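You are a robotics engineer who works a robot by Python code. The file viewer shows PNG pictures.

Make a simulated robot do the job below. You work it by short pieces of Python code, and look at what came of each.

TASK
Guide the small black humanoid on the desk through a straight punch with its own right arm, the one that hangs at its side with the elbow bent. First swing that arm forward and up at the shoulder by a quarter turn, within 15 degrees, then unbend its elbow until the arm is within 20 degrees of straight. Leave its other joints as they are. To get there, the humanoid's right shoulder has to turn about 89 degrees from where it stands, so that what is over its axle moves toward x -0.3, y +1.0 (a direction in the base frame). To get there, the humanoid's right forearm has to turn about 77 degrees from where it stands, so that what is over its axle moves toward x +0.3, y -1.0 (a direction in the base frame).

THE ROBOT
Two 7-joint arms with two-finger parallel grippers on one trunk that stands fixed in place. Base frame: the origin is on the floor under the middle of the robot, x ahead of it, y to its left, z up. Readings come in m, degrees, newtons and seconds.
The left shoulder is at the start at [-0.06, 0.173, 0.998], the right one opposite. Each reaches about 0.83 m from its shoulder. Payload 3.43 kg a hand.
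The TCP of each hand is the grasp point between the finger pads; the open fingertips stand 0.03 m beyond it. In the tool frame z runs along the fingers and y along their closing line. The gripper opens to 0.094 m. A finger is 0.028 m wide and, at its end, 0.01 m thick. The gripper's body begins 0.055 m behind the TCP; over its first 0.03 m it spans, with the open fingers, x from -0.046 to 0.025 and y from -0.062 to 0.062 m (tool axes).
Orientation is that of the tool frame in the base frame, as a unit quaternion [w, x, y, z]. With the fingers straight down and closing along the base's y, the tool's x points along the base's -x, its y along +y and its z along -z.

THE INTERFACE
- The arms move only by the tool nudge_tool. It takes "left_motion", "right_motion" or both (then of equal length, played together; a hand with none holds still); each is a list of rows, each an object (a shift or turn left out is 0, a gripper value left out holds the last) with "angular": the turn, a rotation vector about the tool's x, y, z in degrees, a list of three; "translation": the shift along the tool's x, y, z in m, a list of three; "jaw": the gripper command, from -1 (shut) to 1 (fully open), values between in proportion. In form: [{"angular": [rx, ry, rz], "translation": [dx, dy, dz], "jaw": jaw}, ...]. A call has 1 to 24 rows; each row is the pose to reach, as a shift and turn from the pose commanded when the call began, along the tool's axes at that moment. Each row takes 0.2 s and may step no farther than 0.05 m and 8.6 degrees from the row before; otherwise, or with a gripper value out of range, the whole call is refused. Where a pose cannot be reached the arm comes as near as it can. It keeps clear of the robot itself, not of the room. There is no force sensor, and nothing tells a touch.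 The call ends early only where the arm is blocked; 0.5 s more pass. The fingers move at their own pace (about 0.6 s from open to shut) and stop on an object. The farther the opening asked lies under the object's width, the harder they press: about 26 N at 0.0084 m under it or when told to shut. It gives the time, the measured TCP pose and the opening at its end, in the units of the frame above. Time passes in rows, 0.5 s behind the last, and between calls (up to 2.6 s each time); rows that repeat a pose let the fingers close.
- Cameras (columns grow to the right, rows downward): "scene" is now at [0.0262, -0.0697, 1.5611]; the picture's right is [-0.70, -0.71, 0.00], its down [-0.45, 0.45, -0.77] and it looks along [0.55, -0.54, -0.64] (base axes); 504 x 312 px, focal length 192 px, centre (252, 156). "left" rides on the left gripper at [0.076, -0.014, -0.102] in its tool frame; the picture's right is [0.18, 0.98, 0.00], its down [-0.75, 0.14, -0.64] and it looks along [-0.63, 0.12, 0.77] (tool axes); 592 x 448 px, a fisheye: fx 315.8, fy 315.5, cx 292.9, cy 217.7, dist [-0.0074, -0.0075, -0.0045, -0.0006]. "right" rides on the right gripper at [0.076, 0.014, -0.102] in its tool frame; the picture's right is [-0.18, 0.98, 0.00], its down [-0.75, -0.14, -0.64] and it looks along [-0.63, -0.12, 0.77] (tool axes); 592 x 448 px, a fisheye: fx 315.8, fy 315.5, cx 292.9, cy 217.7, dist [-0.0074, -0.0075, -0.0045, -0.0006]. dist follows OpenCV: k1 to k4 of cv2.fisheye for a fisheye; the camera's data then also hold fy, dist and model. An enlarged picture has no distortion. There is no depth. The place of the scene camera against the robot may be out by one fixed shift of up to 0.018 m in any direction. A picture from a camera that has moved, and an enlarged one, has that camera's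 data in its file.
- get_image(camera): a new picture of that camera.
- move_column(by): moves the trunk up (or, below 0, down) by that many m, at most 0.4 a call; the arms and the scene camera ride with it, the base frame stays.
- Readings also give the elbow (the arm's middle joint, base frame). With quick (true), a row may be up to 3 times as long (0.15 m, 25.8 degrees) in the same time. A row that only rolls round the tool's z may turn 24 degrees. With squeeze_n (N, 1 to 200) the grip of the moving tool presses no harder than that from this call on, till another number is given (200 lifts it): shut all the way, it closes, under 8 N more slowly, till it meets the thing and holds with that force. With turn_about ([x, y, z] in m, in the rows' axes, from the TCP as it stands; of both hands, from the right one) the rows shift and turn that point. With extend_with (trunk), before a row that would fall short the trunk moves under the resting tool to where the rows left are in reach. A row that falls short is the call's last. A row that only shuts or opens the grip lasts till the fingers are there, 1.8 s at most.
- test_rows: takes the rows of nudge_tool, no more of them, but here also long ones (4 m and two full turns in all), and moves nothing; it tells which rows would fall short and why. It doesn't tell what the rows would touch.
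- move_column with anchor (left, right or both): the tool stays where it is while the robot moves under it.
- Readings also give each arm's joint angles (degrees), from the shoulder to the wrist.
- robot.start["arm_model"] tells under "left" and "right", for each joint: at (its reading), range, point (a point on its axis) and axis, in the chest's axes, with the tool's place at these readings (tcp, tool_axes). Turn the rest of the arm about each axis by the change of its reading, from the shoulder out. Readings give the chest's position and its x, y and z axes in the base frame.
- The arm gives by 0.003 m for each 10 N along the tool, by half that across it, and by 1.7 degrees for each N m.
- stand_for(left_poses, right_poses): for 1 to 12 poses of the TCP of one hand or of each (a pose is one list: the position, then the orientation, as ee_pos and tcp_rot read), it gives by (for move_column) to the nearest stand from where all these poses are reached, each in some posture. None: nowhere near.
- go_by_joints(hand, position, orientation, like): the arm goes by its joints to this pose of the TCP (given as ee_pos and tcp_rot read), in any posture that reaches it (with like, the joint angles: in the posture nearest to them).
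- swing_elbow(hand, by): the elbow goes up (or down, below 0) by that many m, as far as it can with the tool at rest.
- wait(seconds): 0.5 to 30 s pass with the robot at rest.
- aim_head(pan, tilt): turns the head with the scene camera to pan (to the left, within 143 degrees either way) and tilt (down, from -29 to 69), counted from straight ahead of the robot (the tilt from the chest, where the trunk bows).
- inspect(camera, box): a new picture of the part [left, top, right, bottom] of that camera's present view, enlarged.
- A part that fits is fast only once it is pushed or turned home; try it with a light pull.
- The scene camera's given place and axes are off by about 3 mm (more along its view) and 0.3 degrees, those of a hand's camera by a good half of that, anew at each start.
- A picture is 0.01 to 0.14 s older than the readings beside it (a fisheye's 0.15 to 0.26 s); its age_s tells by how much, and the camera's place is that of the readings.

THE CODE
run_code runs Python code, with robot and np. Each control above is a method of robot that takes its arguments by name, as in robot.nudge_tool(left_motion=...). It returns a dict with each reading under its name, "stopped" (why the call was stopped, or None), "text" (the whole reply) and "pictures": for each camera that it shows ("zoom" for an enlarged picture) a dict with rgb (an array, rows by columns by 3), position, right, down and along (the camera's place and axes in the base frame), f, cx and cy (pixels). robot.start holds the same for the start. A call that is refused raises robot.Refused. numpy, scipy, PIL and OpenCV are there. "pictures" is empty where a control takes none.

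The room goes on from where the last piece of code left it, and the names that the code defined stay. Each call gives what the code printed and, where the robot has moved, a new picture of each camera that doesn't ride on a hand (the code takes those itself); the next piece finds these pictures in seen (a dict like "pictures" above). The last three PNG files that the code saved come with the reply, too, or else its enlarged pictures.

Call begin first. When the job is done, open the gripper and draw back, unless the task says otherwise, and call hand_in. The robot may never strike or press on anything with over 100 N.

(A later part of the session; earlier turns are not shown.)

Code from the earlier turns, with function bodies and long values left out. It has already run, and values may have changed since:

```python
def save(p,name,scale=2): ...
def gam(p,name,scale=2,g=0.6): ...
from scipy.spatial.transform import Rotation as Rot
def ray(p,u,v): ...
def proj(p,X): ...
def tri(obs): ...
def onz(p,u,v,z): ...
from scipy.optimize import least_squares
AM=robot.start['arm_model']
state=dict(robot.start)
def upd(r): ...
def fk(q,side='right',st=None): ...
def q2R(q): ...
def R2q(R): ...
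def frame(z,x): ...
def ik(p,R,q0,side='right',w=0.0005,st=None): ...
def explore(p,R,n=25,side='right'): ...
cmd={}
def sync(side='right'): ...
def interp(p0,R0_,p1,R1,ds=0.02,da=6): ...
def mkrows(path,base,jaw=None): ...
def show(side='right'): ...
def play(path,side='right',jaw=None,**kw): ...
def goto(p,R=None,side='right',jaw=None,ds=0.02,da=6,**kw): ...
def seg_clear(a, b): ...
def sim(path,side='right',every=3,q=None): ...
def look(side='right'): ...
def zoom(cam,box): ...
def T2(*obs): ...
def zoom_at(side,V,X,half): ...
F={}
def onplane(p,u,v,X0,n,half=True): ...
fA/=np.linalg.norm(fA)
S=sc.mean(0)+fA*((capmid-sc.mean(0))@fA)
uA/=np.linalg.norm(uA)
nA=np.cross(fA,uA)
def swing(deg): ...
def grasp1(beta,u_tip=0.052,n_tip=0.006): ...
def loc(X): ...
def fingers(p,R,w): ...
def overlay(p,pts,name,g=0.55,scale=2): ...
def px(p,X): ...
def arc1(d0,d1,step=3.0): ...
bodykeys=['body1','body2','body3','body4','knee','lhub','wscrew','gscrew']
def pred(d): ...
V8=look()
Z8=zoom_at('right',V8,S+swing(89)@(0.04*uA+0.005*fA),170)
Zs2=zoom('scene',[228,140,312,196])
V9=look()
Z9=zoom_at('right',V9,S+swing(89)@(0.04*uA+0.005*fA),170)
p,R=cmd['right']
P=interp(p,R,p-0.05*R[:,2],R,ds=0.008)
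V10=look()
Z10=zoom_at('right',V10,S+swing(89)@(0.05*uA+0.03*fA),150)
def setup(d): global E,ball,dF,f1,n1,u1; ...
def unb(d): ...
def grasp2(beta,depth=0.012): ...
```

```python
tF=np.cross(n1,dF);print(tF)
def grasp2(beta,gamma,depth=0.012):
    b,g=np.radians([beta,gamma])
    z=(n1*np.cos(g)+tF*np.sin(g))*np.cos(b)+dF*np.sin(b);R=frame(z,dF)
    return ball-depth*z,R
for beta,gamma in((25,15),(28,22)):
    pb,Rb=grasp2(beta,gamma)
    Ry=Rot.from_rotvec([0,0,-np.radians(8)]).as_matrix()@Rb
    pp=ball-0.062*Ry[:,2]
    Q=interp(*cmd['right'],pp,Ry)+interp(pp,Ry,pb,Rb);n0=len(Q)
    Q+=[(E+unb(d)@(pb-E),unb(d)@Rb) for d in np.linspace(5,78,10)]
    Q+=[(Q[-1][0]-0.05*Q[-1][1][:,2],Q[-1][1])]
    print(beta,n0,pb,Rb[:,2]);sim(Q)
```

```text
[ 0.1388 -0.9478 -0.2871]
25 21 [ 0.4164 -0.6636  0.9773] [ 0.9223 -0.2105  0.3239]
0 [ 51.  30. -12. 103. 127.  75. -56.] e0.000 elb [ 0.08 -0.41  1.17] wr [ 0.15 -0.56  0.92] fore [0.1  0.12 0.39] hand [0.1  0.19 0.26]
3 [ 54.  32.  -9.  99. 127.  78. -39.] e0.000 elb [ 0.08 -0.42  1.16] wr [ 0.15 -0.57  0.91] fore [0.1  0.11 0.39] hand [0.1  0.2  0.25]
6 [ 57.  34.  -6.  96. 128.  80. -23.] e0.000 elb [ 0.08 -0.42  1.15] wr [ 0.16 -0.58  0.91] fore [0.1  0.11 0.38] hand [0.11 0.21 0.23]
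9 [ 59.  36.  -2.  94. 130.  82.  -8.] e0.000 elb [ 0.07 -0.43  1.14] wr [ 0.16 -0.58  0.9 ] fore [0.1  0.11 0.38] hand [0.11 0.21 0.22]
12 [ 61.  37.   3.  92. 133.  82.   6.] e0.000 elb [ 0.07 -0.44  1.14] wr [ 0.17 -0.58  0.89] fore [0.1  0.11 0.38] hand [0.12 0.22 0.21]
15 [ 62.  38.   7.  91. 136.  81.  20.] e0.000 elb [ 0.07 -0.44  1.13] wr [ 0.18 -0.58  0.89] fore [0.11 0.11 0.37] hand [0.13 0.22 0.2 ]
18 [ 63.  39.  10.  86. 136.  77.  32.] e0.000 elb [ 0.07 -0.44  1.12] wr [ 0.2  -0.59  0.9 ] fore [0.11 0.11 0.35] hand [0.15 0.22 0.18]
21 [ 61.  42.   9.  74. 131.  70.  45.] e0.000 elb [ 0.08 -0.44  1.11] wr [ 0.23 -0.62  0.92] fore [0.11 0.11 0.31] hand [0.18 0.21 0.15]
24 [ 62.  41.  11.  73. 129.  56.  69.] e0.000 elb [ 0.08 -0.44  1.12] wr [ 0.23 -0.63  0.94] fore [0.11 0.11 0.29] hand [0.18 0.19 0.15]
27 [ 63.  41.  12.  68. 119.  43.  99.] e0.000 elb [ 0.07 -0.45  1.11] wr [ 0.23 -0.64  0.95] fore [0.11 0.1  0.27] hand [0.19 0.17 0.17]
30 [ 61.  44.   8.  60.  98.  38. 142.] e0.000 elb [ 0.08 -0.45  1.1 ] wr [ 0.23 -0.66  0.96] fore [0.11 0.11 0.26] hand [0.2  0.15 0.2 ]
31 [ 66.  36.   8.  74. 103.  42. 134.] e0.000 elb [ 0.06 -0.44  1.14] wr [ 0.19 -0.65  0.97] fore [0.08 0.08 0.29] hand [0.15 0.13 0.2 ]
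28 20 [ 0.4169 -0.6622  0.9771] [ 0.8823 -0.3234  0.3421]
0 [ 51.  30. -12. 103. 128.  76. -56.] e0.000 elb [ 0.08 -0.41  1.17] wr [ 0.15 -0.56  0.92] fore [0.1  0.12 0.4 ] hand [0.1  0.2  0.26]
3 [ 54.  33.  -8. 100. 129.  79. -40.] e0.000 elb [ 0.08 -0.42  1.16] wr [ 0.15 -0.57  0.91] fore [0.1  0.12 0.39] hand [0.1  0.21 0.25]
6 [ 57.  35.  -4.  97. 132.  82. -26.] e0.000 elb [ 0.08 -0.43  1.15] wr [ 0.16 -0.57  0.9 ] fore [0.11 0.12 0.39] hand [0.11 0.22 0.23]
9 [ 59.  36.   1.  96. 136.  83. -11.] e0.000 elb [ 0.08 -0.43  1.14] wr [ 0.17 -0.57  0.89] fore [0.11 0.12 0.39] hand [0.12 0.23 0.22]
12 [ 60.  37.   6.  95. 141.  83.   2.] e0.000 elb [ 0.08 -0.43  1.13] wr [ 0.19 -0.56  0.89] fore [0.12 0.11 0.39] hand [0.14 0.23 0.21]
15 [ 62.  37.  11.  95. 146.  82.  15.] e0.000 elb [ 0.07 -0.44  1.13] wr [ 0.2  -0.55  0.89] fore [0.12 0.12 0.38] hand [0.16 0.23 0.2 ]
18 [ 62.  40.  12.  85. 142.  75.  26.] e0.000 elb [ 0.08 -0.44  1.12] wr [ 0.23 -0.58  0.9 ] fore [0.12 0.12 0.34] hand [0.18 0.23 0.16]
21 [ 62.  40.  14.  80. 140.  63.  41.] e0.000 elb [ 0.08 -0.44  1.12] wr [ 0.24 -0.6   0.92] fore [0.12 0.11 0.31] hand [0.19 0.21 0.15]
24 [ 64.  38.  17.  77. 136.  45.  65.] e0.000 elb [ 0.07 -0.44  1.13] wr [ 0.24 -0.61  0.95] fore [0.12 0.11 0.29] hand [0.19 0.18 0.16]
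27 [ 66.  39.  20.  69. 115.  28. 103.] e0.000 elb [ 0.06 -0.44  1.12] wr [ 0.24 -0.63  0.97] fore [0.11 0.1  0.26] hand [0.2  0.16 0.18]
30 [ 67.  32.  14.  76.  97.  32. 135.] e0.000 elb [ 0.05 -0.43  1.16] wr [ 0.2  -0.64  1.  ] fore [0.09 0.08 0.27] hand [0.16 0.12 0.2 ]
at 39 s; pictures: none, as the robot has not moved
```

```python
pb,Rb=grasp2(25,15)
Ry=Rot.from_rotvec([0,0,-np.radians(8)]).as_matrix()@Rb
pp=ball-0.066*Ry[:,2]
def loc1(X): return ((np.array([f1,u1,n1])@(np.array(X)-S))*1000).round(0)
def palm(p,R): return np.array([p+R@np.array([x,y,-0.055]) for x in(-.046,.025) for y in(-.065,.065)])
pm=cmd['right'][0]-0.008*n1
Q1=interp(*cmd['right'],pp,Ry,ds=0.01,da=5)
Q1=[(p-0.012*n1*np.sin(np.pi*(i+1)/len(Q1)),R) for i,(p,R) in enumerate(Q1)]
Q2=interp(pp,Ry,pb,Rb,ds=0.006,da=2)
for p,R in Q1[::2]+Q2[::3]+[Q2[-1]]:
    L=np.array([loc1(x) for x in fingers(p,R,0.075)]);Pm=np.array([loc1(x) for x in palm(p,R)])
    print(L[L[:,2].argmax()],L[L[:,0].argmin()],'palm',Pm[Pm[:,2].argmax()])
print(loc1(ball))
sim(Q1,every=4)
print(robot.test_rows(right_motion=mkrows(Q1[3::4]+[Q2[-1]]+[(E+unb(d)@(pb-E),unb(d)@Rb) for d in np.linspace(8,80,10)],cmd['right']))['text'])
```

```text
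[-34.  19. -35.] [-45.  45. -44.] palm [ -64.  -20. -110.]
[-34.  16. -33.] [-40.  42. -41.] palm [ -55.  -24. -108.]
[-24.  14. -31.] [-34.  39. -38.] palm [ -46.  -27. -105.]
[-12.  13. -30.] [-26.  36. -35.] palm [ -35.  -30. -103.]
[  1.  12. -28.] [-17.  34. -31.] palm [ -22.  -31. -100.]
[ 15.  13. -26.] [ -6.  32. -27.] palm [ -9. -32. -97.]
[  5.  31. -22.] [  5.  31. -22.] palm [-54.   9. -90.]
[ 18.  30. -18.] [ 18.  30. -18.] palm [-44.   2. -80.]
[ 31.  31. -13.] [ 31.  31. -13.] palm [-32.  -5. -71.]
[44. 33. -8.] [ 44.  42. -12.] palm [-18. -10. -62.]
[58. 37. -4.] [ 43. 123. -41.] palm [ -2. -14. -53.]
[60. 38. -0.] [ 45. 125. -36.] palm [  0. -11. -50.]
[66. 44. 11.] [ 52. 132. -20.] palm [  7.  -4. -41.]
[72. 49. 23.] [ 58. 138.  -5.] palm [ 13.   3. -32.]
[79. 54. 35.] [ 65. 145.  10.] palm [ 20.  11. -22.]
[79. 54. 35.] [ 65. 145.  10.] palm [ 20.  11. -22.]
[77. 94.  1.]
0 [ 51.  30. -13. 103. 127.  75. -57.] e0.000 elb [ 0.08 -0.41  1.17] wr [ 0.14 -0.56  0.92] fore [0.1  0.12 0.4 ] hand [0.1  0.19 0.26]
4 [ 55.  32.  -9.  99. 126.  80. -38.] e0.000 elb [ 0.08 -0.42  1.16] wr [ 0.14 -0.57  0.91] fore [0.09 0.11 0.39] hand [0.09 0.2  0.25]
8 [ 58.  34.  -5.  97. 128.  82. -20.] e0.000 elb [ 0.07 -0.43  1.15] wr [ 0.14 -0.58  0.9 ] fore [0.09 0.1  0.39] hand [0.09 0.21 0.24]
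12 [ 61.  36.  -1.  94. 130.  84.  -3.] e0.000 elb [ 0.07 -0.43  1.14] wr [ 0.15 -0.58  0.9 ] fore [0.09 0.1  0.39] hand [0.1  0.21 0.22]
16 [ 62.  37.   4.  93. 134.  83.  13.] e0.000 elb [ 0.07 -0.44  1.14] wr [ 0.17 -0.58  0.89] fore [0.1  0.1  0.38] hand [0.12 0.22 0.21]
20 [ 64.  38.   9.  92. 139.  81.  29.] e0.000 elb [ 0.07 -0.44  1.13] wr [ 0.19 -0.57  0.89] fore [0.11 0.11 0.37] hand [0.14 0.22 0.19]
every row is in reach
at 39 s; pictures: scene
```

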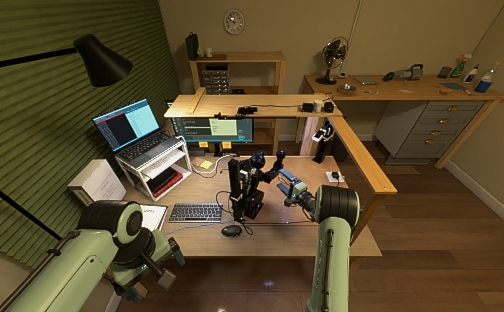

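```python
def gpts(w):
    P=[]
    for sy in(-1,1):
        for z in np.linspace(-0.055,0.03,9):
            th=0.01 if z>0.012 else 0.022
            for x in(-.014,0,.014):
                for y in(w/2,w/2+th): P.append([x,sy*y,z])
    nf=len(P)
    for z in(-0.055,-0.07,-0.085):
        for x in np.linspace(-.046,.025,6):
            for y in np.linspace(-.064,.064,11): P.append([x,y,z])
    for d in[(0,0,0),(.02,.02,.02),(.02,-.02,.02),(-.02,.02,.02),(-.02,-.02,.02)]: P.append(np.array([.076,.014,-.102])+d)
    return np.array(P),nf
def sdbox(L,lo,hi): return np.linalg.norm(np.maximum(np.maximum(np.array(lo)-L,L-np.array(hi)),0),axis=1)
def hclear(p,R,w,d=0):
    G,nf=gpts(w);X=p+G@R.T
    L=(X-S)@np.array([f1,u1,n1]).T*1000
    c=np.minimum(sdbox(L,[-24,-20,-18],[24,13,22]),sdbox(L,[-18,-12,-19],[18,94,19]))
    dd=unb(d)@dF;L2=(X-E)@np.array([dd,np.cross(n1,dd),n1]).T*1000
    c=np.minimum(c,np.minimum(sdbox(L2,[-12,-12,-23],[30,12,23]),sdbox(L2,[0,-11,-11],[58,11,11])))
    c=np.minimum(c,np.linalg.norm(X-np.array([0.501,-0.578,0.949]),axis=1)*1000-45)
    cb=np.linalg.norm(X-(E+unb(d)@(ball-E)),axis=1)*1000-22.7
    return round(c[:nf].min()),round(c[nf:].min()),round(cb.min())
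def ikq(p,R,q0,q1=52):
    rg=np.array(AM['right']['range'])
    def f(q):
        t,T,_=fk(q)
        return np.r_[(t-p)*10,Rot.from_matrix(T@R.T).as_rotvec(),0.002*np.radians(q[0]-q1)]
    s=least_squares(f,q0,bounds=(rg[:,0]+2,rg[:,1]-2));return s.x
for beta,gamma in((25,15),(25,0),(20,5),(20,0),(15,10),(15,5),(25,5),(30,0),(20,10)):
    pb,Rb=grasp2(beta,gamma,0.015)
    out=[]
    q=np.array([55,45,0,60,115,75,60.])
    for d,back in((0,0.05),(0,0),(78,0)):
        p,R=E+unb(d)@(pb-E),unb(d)@Rb;p=p-back*R[:,2]
        q=ikq(p,R,q);t,T,pts=fk(q)
        out.append((hclear(p,R,0.07,d),seg_clear(pts[3],pts[5])[:2].round(3).tolist(),round(q[3])))
    print(beta,gamma,out)
```

```text
25 15 [((27, 50, 27), [0.109, 0.125], 84), ((21, 6, 13), [0.131, 0.135], 75), ((21, 19, 13), [0.124, 0.121], 61)]
25 0 [((28, 65, 27), [0.1, 0.136], 64), ((24, 20, 13), [0.122, 0.144], 56), ((24, 20, 13), [0.123, 0.135], 62)]
20 5 [((29, 71, 27), [0.094, 0.119], 72), ((23, 25, 13), [0.119, 0.13], 64), ((23, 25, 13), [0.117, 0.131], 55)]
20 0 [((29, 73, 27), [0.094, 0.126], 64), ((24, 26, 13), [0.118, 0.136], 56), ((24, 26, 13), [0.118, 0.138], 55)]
15 10 [((30, 71, 27), [0.091, 0.106], 79), ((22, 25, 13), [0.118, 0.121], 70), ((22, 30, 13), [0.113, 0.129], 46)]
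15 5 [((30, 78, 27), [0.089, 0.108], 72), ((23, 31, 13), [0.115, 0.123], 64), ((23, 31, 13), [0.113, 0.137], 47)]
25 5 [((27, 63, 27), [0.101, 0.129], 72), ((23, 18, 13), [0.124, 0.138], 63), ((23, 19, 13), [0.122, 0.13], 62)]
30 0 [((27, 58, 27), [0.107, 0.146], 63), ((24, 14, 13), [0.127, 0.151], 55), ((24, 14, 13), [0.129, 0.136], 67)]
20 10 [((29, 64, 27), [0.097, 0.116], 79), ((22, 19, 13), [0.122, 0.128], 70), ((22, 25, 13), [0.118, 0.125], 55)]
at 39 s; pictures: none, as the robot has not moved
```

```python
pb,Rb=grasp2(20,5,0.014)
Ry=Rot.from_rotvec([0,0,-np.radians(6)]).as_matrix()@Rb
pp=ball-0.058*Ry[:,2]
pmid=cmd['right'][0]+(pp-cmd['right'][0])*0.55+0.012*f1
Q1=interp(*cmd['right'],pp,Ry,ds=0.01,da=5)
N=len(Q1)
Q1=[(p+(0.012*f1-0.008*n1)*np.sin(np.pi*(i+1)/N),R) for i,(p,R) in enumerate(Q1)]
Q2=interp(pp,Ry,pb,Rb,ds=0.006,da=2)
q=np.array(state['right_joint angles'])
for i,(p,R) in enumerate(Q1+Q2):
    q=ikq(p,R,q);pts=fk(q)[2]
    if i%2==0: print(i,hclear(p,R,0.075),seg_clear(pts[3],pts[5]).round(3),q.round())
print(N)
```

```text
0 (20, 93, 48) [0.097 0.115 0.392] [ 52.  29. -11. 103. 126.  74. -56.]
2 (14, 93, 41) [0.092 0.111 0.383] [ 52.  30. -13. 100. 124.  76. -44.]
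4 (12, 90, 37) [0.089 0.108 0.375] [ 52.  31. -14.  97. 123.  78. -32.]
6 (10, 88, 34) [0.087 0.106 0.367] [ 52.  32. -15.  94. 123.  80. -20.]
8 (9, 86, 32) [0.086 0.105 0.361] [ 52.  33. -16.  92. 123.  82.  -9.]
10 (7, 85, 28) [0.087 0.106 0.355] [ 52.  35. -16.  89. 124.  84.   2.]
12 (4, 80, 26) [0.089 0.107 0.35 ] [ 52.  36. -16.  87. 126.  85.  12.]
14 (11, 72, 25) [0.092 0.109 0.347] [ 52.  38. -16.  85. 127.  86.  23.]
16 (18, 66, 24) [0.095 0.113 0.344] [ 52.  39. -16.  82. 129.  87.  32.]
18 (25, 60, 24) [0.1   0.117 0.341] [ 52.  40. -15.  81. 132.  87.  42.]
20 (27, 54, 24) [0.104 0.12  0.339] [ 52.  42. -15.  79. 134.  87.  51.]
22 (24, 47, 18) [0.108 0.122 0.328] [ 52.  43. -14.  76. 133.  86.  53.]
24 (24, 39, 14) [0.112 0.125 0.317] [ 52.  44. -14.  72. 132.  84.  55.]
26 (24, 31, 14) [0.116 0.127 0.305] [ 52.  45. -13.  68. 130.  83.  58.]
28 (26, 24, 15) [0.119 0.131 0.294] [ 52.  47. -13.  64. 129.  82.  60.]
21
at 39 s; pictures: none, as the robot has not moved
```

```python
Q0=interp(*cmd['right'],pp,Ry,ds=0.01,da=5);N=len(Q0)
best=None
for hb in(0.012,0.025,0.035,0.045):
  for ub in(-0.015,0,0.015):
    Qt=[(p+(hb*f1-0.008*n1+ub*u1)*np.sin(np.pi*(i+1)/N),R) for i,(p,R) in enumerate(Q0)]
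    c=min(min(hclear(p,R,0.075)) for p,R in Qt)
    q=np.array(state['right_joint angles']);m=9
    for p,R in Qt[::3]:
        q=ikq(p,R,q);pts=fk(q)[2];m=min(m,seg_clear(pts[3],pts[5]).min())
    print(hb,ub,c,round(m,3))
    if m>0.084 and (best is None or c>best[0]): best=(c,m,Qt)
print(best[:2])
if best[0]>=14:
    Q1=best[2]
    ok=play(Q1,jaw=0.6)
    upd(robot.wait(seconds=0.5))
    V11=look();gam(V11,'b.png',g=0.6)
    Z11=zoom_at('right',V11,ball,130)
    overlay(Z11,pred(89),'a.png')
```

```text
0.012 -0.015 4 0.088
0.012 0 4 0.086
0.012 0.015 4 0.085
0.025 -0.015 8 0.088
0.025 0 8 0.086
0.025 0.015 8 0.085
0.035 -0.015 10 0.087
0.035 0 10 0.085
0.035 0.015 10 0.085
0.045 -0.015 11 0.087
0.045 0 11 0.085
0.045 0.015 11 0.084
(11, np.float64(0.08694718330450998))
at 39 s; pictures: none, as the robot has not moved
```

```python
Q1=best[2]
print([hclear(p,R,0.075) for p,R in Q1])
ok=play(Q1,jaw=0.6)
upd(robot.wait(seconds=0.5))
V11=look();gam(V11,'b.png',g=0.6)
Z11=zoom_at('right',V11,ball,130)
overlay(Z11,pred(89),'a.png')
pts=fk(state['right_joint angles'])[2];print(seg_clear(pts[3],pts[5]))
```

```text
[(18, 93, 48), (15, 93, 45), (13, 91, 42), (12, 91, 41), (12, 90, 40), (11, 90, 38), (12, 89, 37), (13, 89, 36), (15, 88, 35), (16, 87, 33), (18, 85, 31), (22, 82, 29), (26, 79, 27), (27, 75, 24), (29, 72, 22), (30, 69, 19), (31, 66, 18), (29, 62, 18), (26, 60, 20), (25, 57, 21), (27, 54, 24)]
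t 43.7 pos [ 0.3718 -0.6591  0.965 ] err mm [-0.7 -0.8  0.6] rot err [ 0.05 -0.02 -0.01] w 0.075 q [63.3, 40.9, 3.7, 79.0, 125.2, 80.7, 46.2] elb [0.068, -0.4467, 1.1135] stopped None
[0.0881 0.0951 0.3394]
at 44 s; pictures: scene, b.png, a.png
```

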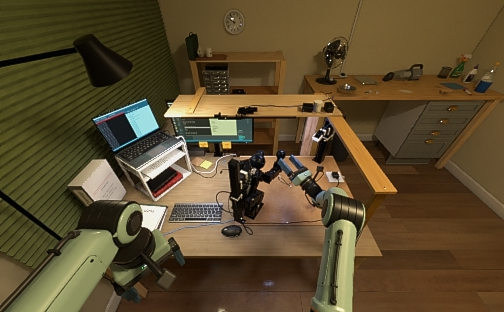

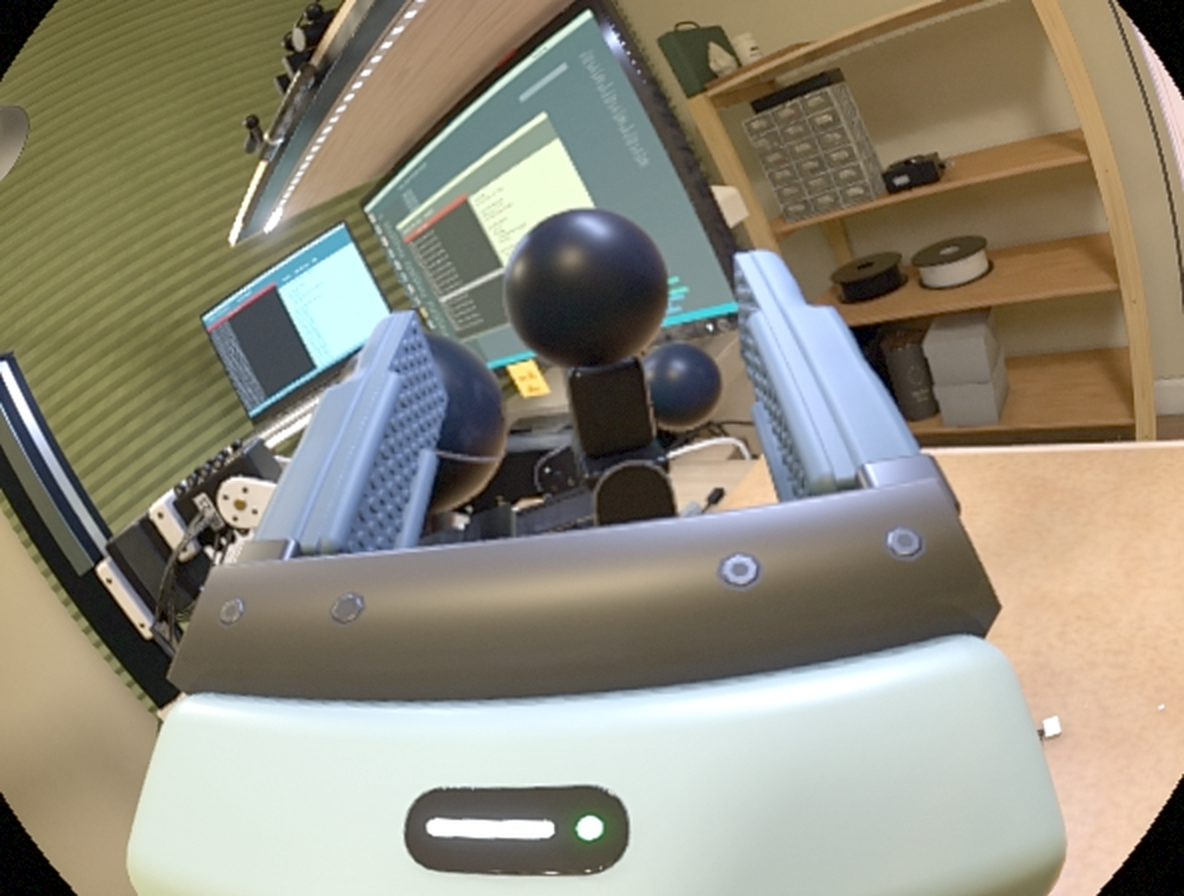

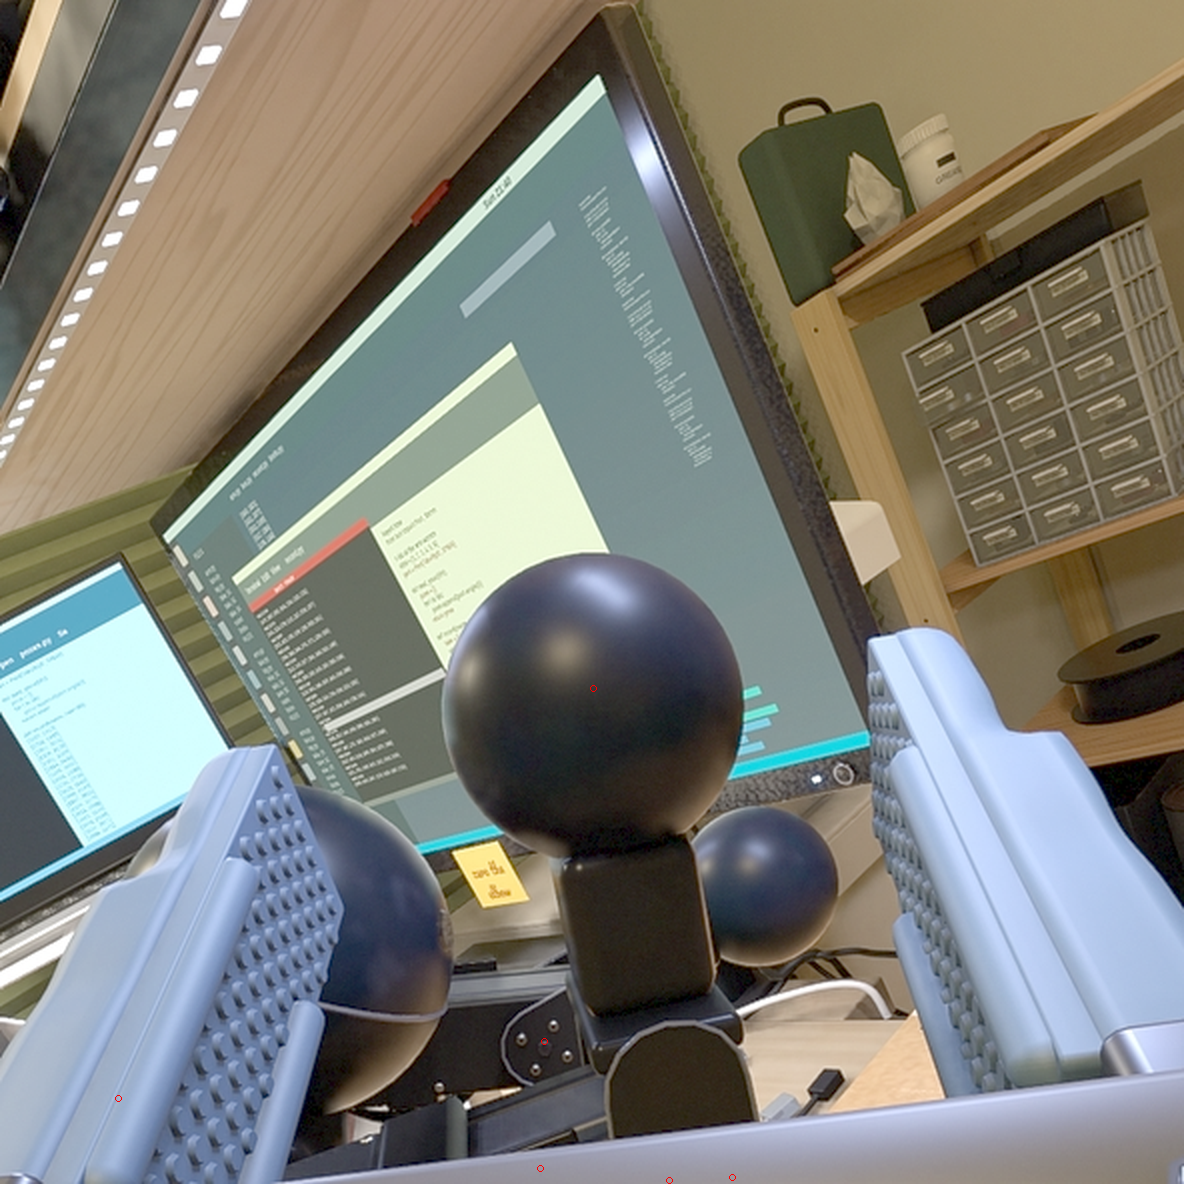

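```python
X,e=T2((Z11,593,705),(Z8,909,772));print(X,e,ball,loc1(X))
dz=np.clip(X-ball,-0.002,0.002);dz-=n1*(dz@n1)*0.5;print(dz)
ball_c=ball+dz;E_c=E+dz*0.5
pb2=pb+dz
Q2=interp(*cmd['right'],pb2,Rb,ds=0.006,da=2)
ok=play(Q2,jaw=0.6)
upd(robot.wait(seconds=0.5))
V12=look();overlay(V12,[ball_c],'a.png')
if ok:
    play([cmd['right']]*2,jaw=0.25)
    play([cmd['right']]*7,jaw=-1,squeeze_n=18)
    upd(robot.wait(seconds=0.5));show()
    V13=look();overlay(V13,[ball_c],'b.png')
    Zs3=zoom('scene',[235,135,319,191]);gam(Zs3,'c.png')
```

```text
[ 0.4275 -0.6647  0.9794] [0.0004, 0.0004] [ 0.4275 -0.6661  0.9812] [76. 93.  1.]
[-0.0001  0.0013 -0.0017]
t 46.3 pos [ 0.4135 -0.6643  0.9737] err mm [-0.5 -0.  -1.7] rot err [-0.05 -0.05 -0.06] w 0.075 q [60.5, 46.4, 3.8, 63.9, 119.8, 76.6, 55.6] elb [0.0854, -0.451, 1.0863] stopped None
t 47.7 pos [ 0.4133 -0.6644  0.9738] err mm [-0.7 -0.1 -1.6] rot err [-0.11 -0.04 -0.15] w 0.0602 q [60.5, 46.3, 3.8, 64.0, 119.9, 76.6, 55.5] elb [0.0854, -0.451, 1.0863] stopped None
t 49.9 pos [ 0.4131 -0.6645  0.9736] err mm [-0.9 -0.2 -1.8] rot err [-0.11 -0.04 -0.15] w 0.0463 q [60.5, 46.3, 3.8, 64.2, 119.9, 76.6, 55.3] elb [0.0836, -0.4514, 1.0871] stopped None
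t 50.4 pos [ 0.4131 -0.6645  0.9736] err mm [-0.9 -0.2 -1.8] rot err [-0.26  0.08 -0.32] w 0.0463 q [60.5, 46.2, 3.8, 64.2, 120.0, 76.6, 55.3] elb [0.0836, -0.4514, 1.0871] stopped None
at 50 s; pictures: scene, a.png, b.png, c.png
```

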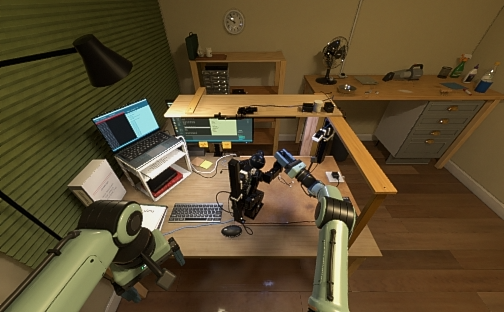

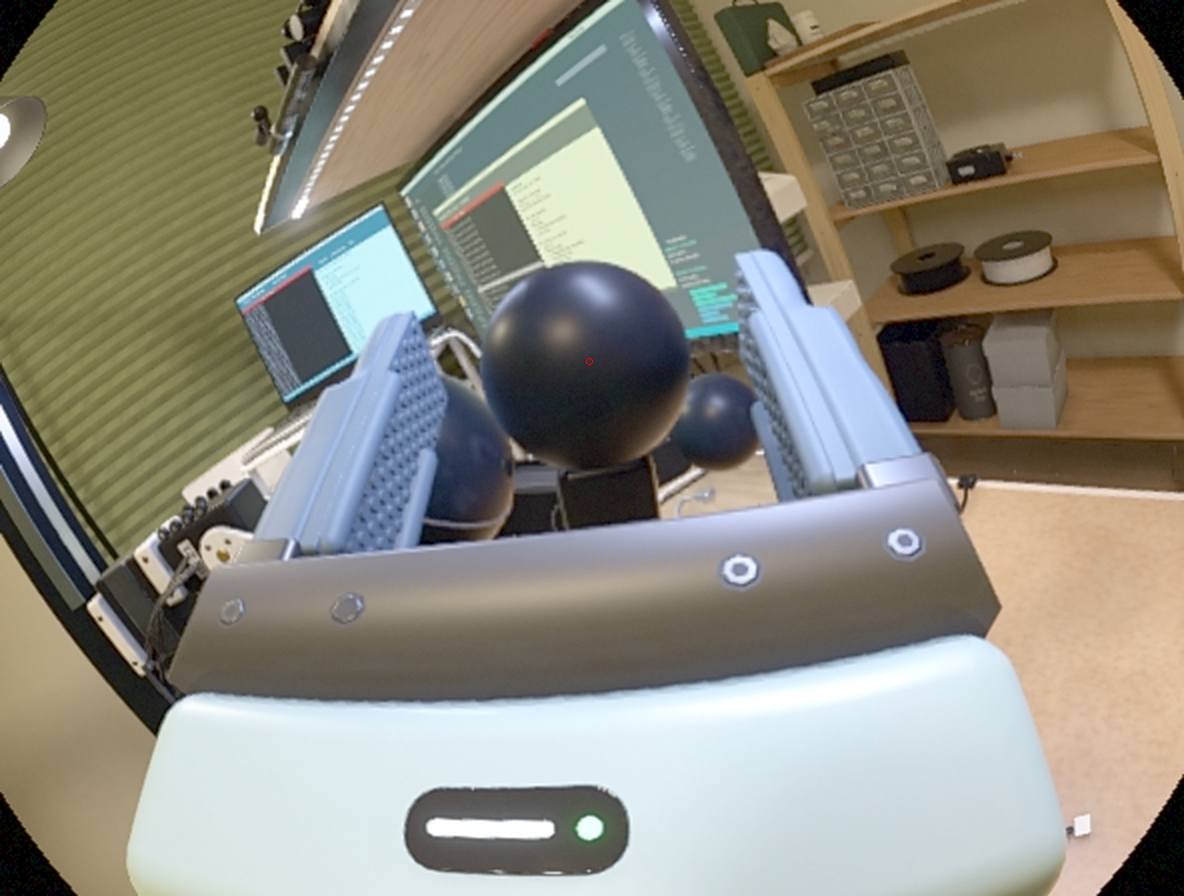

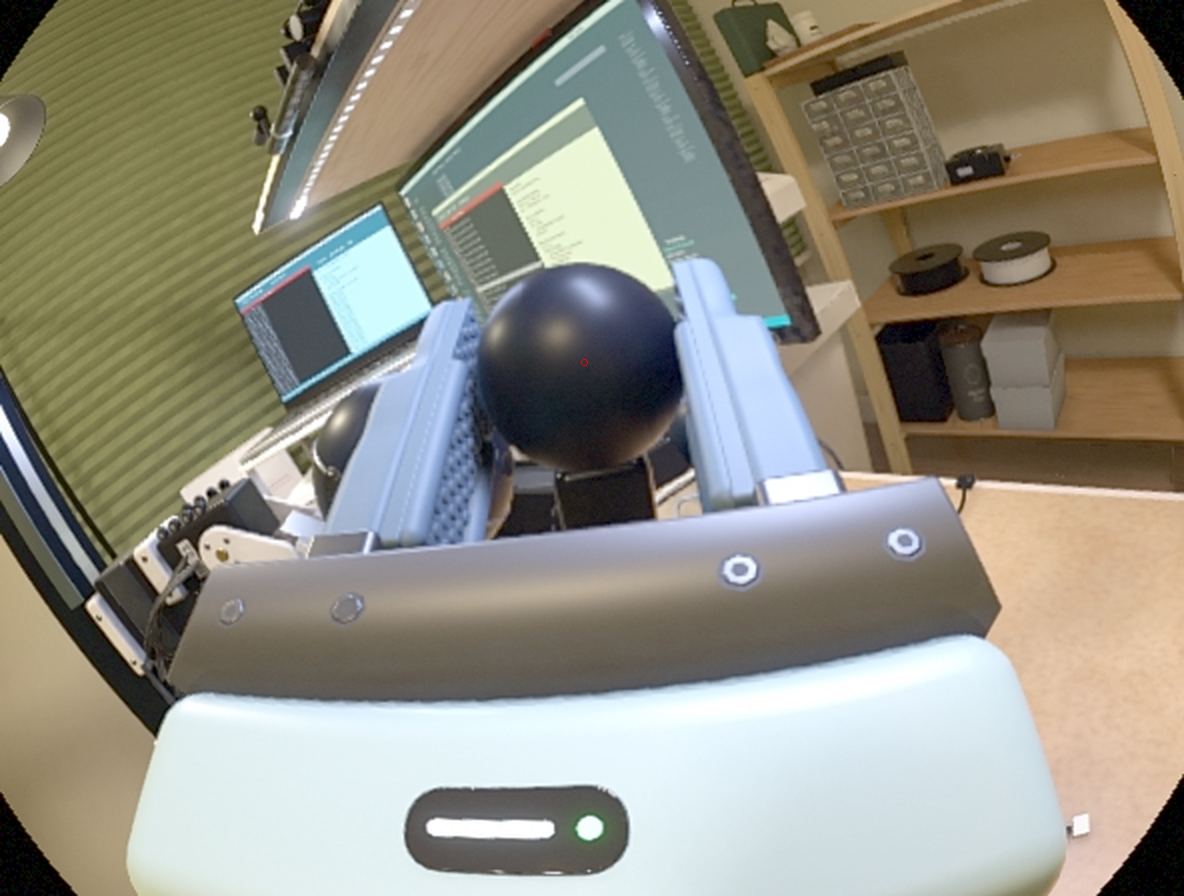

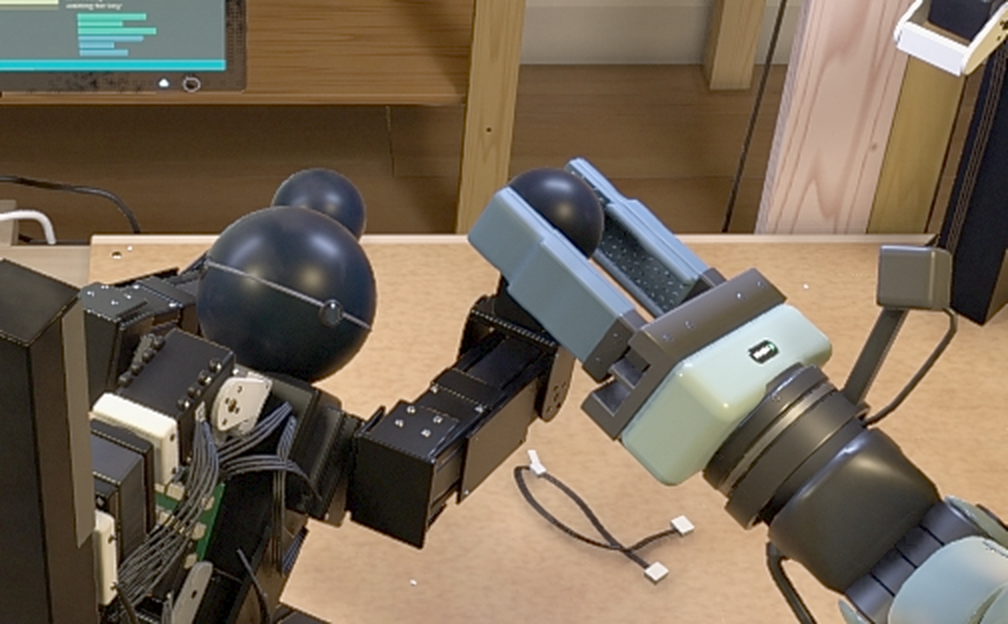

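```python
Ecmd=E+np.array([0.0008,0.0012,0.0])
pb0,Rb0=cmd['right']
def arc2(d0,d1,step=2.5):
    n=int(np.ceil(abs(d1-d0)/step))
    return [(Ecmd+unb(d)@(pb0-Ecmd),unb(d)@Rb0) for d in np.linspace(d0,d1,n+1)[1:]]
print(robot.test_rows(right_motion=mkrows(arc2(0,78,5),cmd['right']))['text'])
ok=play(arc2(0,30))
upd(robot.wait(seconds=0.5));show()
pts=fk(state['right_joint angles'])[2];print(seg_clear(pts[3],pts[5]))
V14=look();overlay(V14,[E+unb(30)@(ball_c-E)],'b.png')
Zs4=zoom('scene',[235,135,319,191]);gam(Zs4,'c.png')
```

```text
every row is in reach
t 53.3 pos [ 0.4183 -0.6962  0.9557] err mm [-0.1 -0.3 -0.5] rot err [-0.71  0.25 -0.46] w 0.0463 q [61.7, 46.3, 6.0, 62.3, 119.1, 64.6, 83.9] elb [0.0789, -0.4515, 1.0871] stopped None
t 53.8 pos [ 0.4183 -0.6963  0.9554] err mm [-0.1 -0.4 -0.8] rot err [-0.58  0.18 -0.3 ] w 0.0463 q [61.7, 46.3, 6.0, 62.4, 119.2, 64.6, 83.9] elb [0.0806, -0.451, 1.0908] stopped None
[0.1002 0.1064 0.2878]
at 54 s; pictures: scene, b.png, c.png
```

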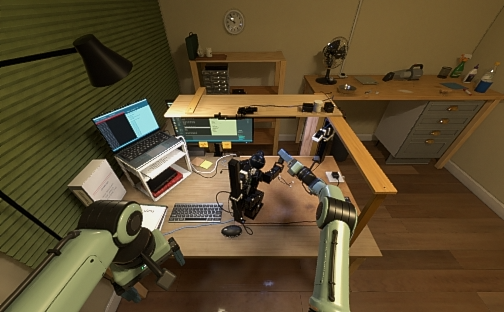

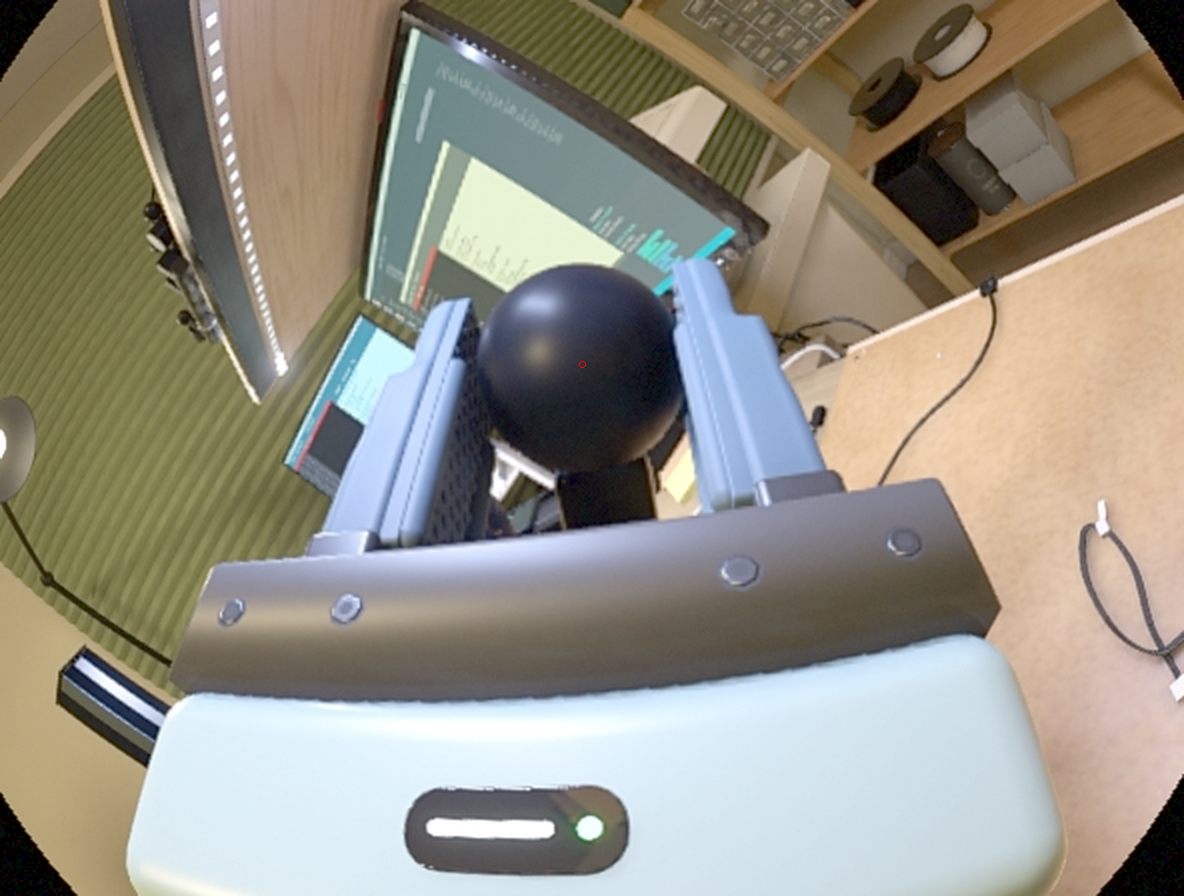

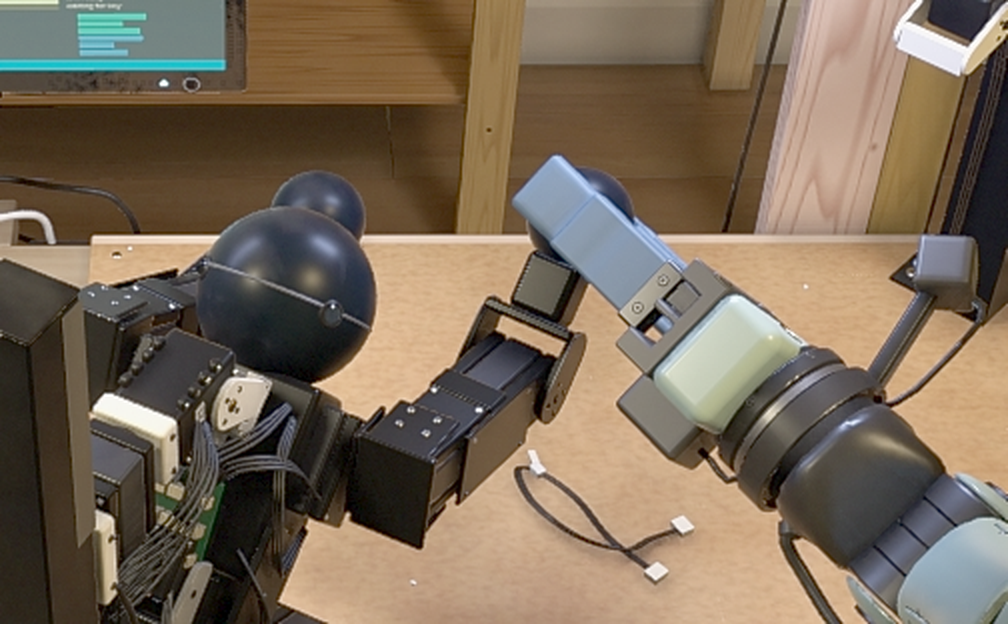

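```python
ok=play(arc2(30,77,3.0))
pts=fk(state['right_joint angles'])[2];print(seg_clear(pts[3],pts[5]))
V15=look();overlay(V15,[E+unb(77)@(ball_c-E)],'b.png')
Zs5=zoom('scene',[235,135,319,191]);gam(Zs5,'c.png')
```

```text
t 57.4 pos [ 0.4205 -0.7165  0.9026] err mm [-0.1 -0.6  0. ] rot err [-0.61  0.21  0.05] w 0.0463 q [61.7, 48.7, 5.4, 56.1, 105.2, 50.7, 139.1] elb [0.0849, -0.4574, 1.0724] stopped None
[0.0976 0.1084 0.2761]
at 57 s; pictures: scene, b.png, c.png
```

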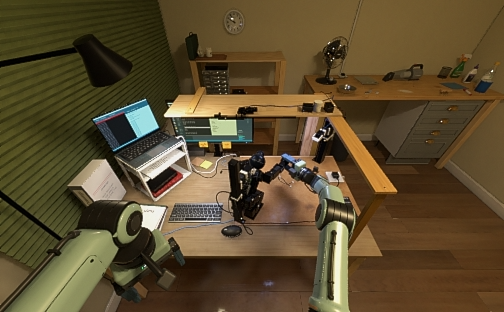

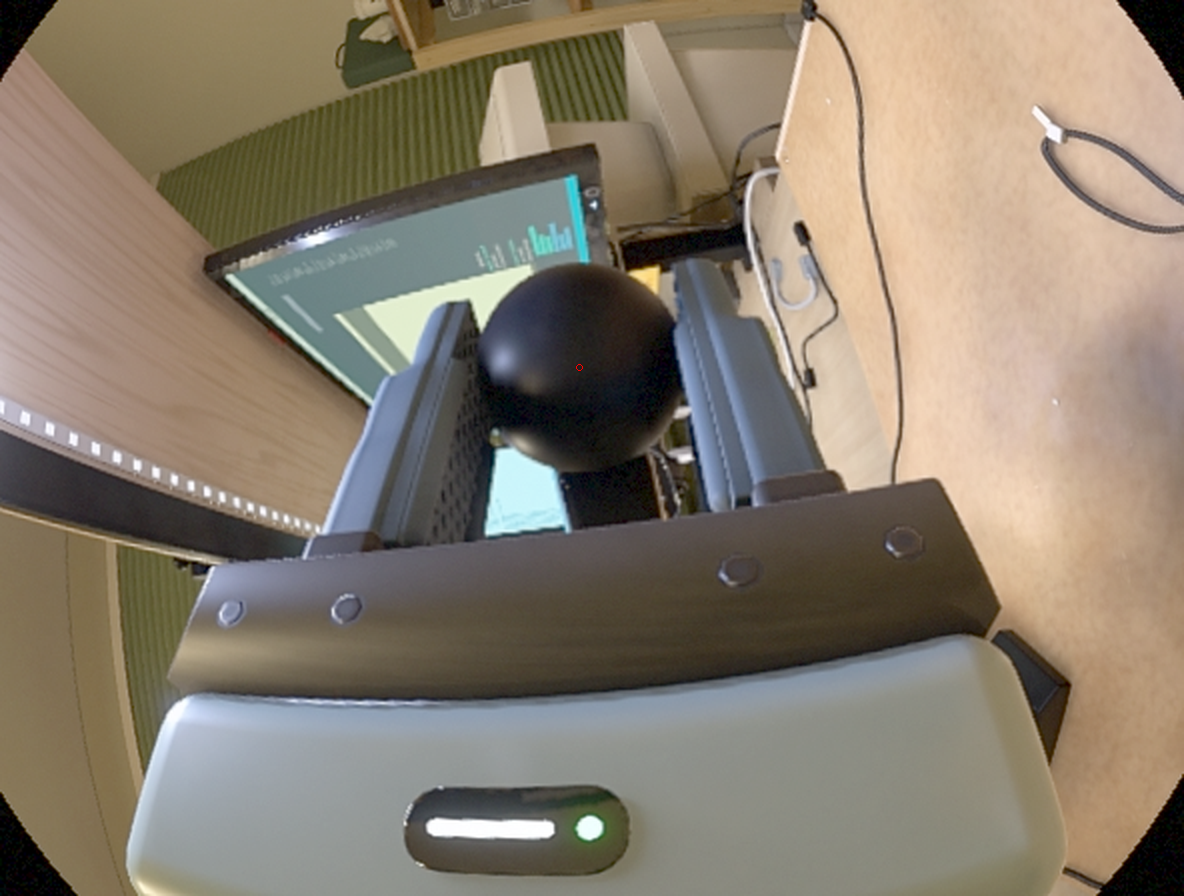

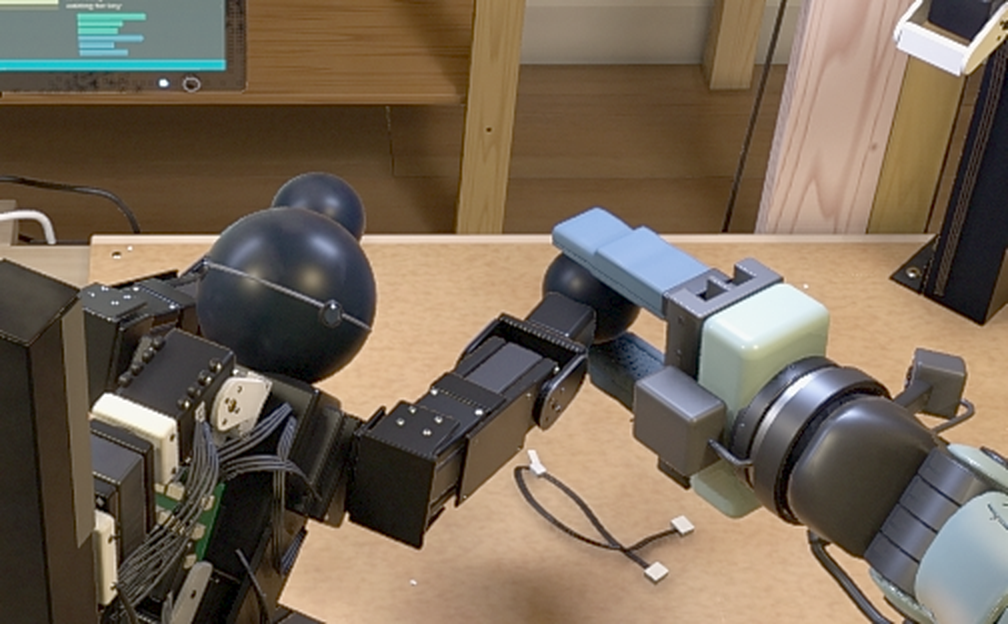

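```python
p,R=cmd['right']
bend=E+unb(77)@(ball_c-E)
Ra=Rot.from_rotvec([0,0,-np.radians(8)]).as_matrix()@R
pa_=bend-0.066*Ra[:,2]
RV3=frame([0.80,-0.58,-0.08],[-0.58,-0.80,0.12]);pV3=np.array([0.325,-0.63,0.91])
W1=interp(p,R,pa_,Ra,ds=0.008,da=3);W2=interp(pa_,Ra,pV3,RV3,ds=0.012,da=4)
q=np.array(state['right_joint angles'])
for i,(pp_,RR) in enumerate(W1+W2):
    q=ikq(pp_,RR,q,q1=64);pts=fk(q)[2]
    print(i,hclear(pp_,RR,0.085,77),seg_clear(pts[3],pts[5]).round(3),q.round())
```

```text
0 (31, 29, 20) [0.092 0.099 0.283] [ 64.  47.   9.  61. 106.  49. 136.]
1 (30, 35, 20) [0.092 0.097 0.289] [ 64.  45.   8.  65. 109.  50. 133.]
2 (30, 40, 20) [0.091 0.095 0.296] [ 64.  43.   8.  68. 112.  50. 130.]
3 (30, 45, 22) [0.09  0.093 0.302] [ 64.  41.   7.  71. 115.  51. 128.]
4 (30, 50, 25) [0.089 0.093 0.309] [ 64.  40.   6.  74. 117.  51. 126.]
5 (31, 56, 29) [0.089 0.091 0.316] [ 64.  39.   6.  77. 120.  52. 124.]
6 (32, 61, 33) [0.088 0.091 0.322] [ 64.  37.   5.  80. 122.  53. 122.]
7 (31, 66, 41) [0.092 0.093 0.336] [ 64.  35.   6.  86. 127.  53. 116.]
8 (33, 68, 48) [0.096 0.097 0.349] [ 64.  33.   6.  91. 132.  54. 109.]
9 (32, 70, 57) [0.102 0.101 0.363] [ 64.  31.   7.  96. 137.  55. 104.]
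10 (33, 72, 66) [0.108 0.105 0.376] [ 64.  30.   8. 100. 142.  56.  98.]
11 (36, 74, 76) [0.115 0.109 0.389] [ 64.  28.   9. 104. 147.  58.  93.]
12 (40, 76, 86) [0.123 0.114 0.402] [ 64.  27.  10. 108. 151.  60.  88.]
13 (43, 78, 97) [0.129 0.12  0.414] [ 64.  26.  11. 112. 156.  63.  84.]
at 57 s; pictures: none, as the robot has not moved
```

```python
play([cmd['right']]*3,jaw=0.8,squeeze_n=200)
ok=play(W1+W2,jaw=0.85)
V16=look();gam(V16,'b.png',g=0.65)
Z16=zoom_at('right',V16,E,165)
def pred2(d,e):
    W=swing(d);En=S+W@(0.0824*uA);U=Rot.from_rotvec((W@nA)*np.radians(e)).as_matrix()
    a=[S+W@(F[k]-S) for k in['pl_tb','pl_tf','pl_bb','pl_bf','hub','cap_bo','cap_fo']]
    b=[En+U@(S+W@(F[k]-S)-En) for k in['e1','e2','e3','e4','fist']]
    return a+b+[F[k] for k in bodykeys]
overlay(Z16,pred2(89,77),'a.png')
Zs6=zoom('scene',[235,135,319,191]);gam(Zs6,'c.png')
```

```text
t 58.3 pos [ 0.4198 -0.7171  0.9018] err mm [-0.8 -1.2 -0.8] rot err [-0.3  -0.16  0.02] w 0.0841 q [61.9, 48.7, 5.6, 56.3, 105.5, 50.9, 139.1] elb [0.0799, -0.4531, 1.072] stopped None
t 61.7 pos [ 0.3237 -0.6309  0.9093] err mm [-1.3 -0.9 -0.7] rot err [-0.19 -0.16  0.08] w 0.087 q [61.5, 26.2, 7.4, 111.5, 155.7, 63.5, 84.7] elb [0.0571, -0.4106, 1.1879] stopped None
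at 62 s; pictures: scene, b.png, a.png, c.png
```

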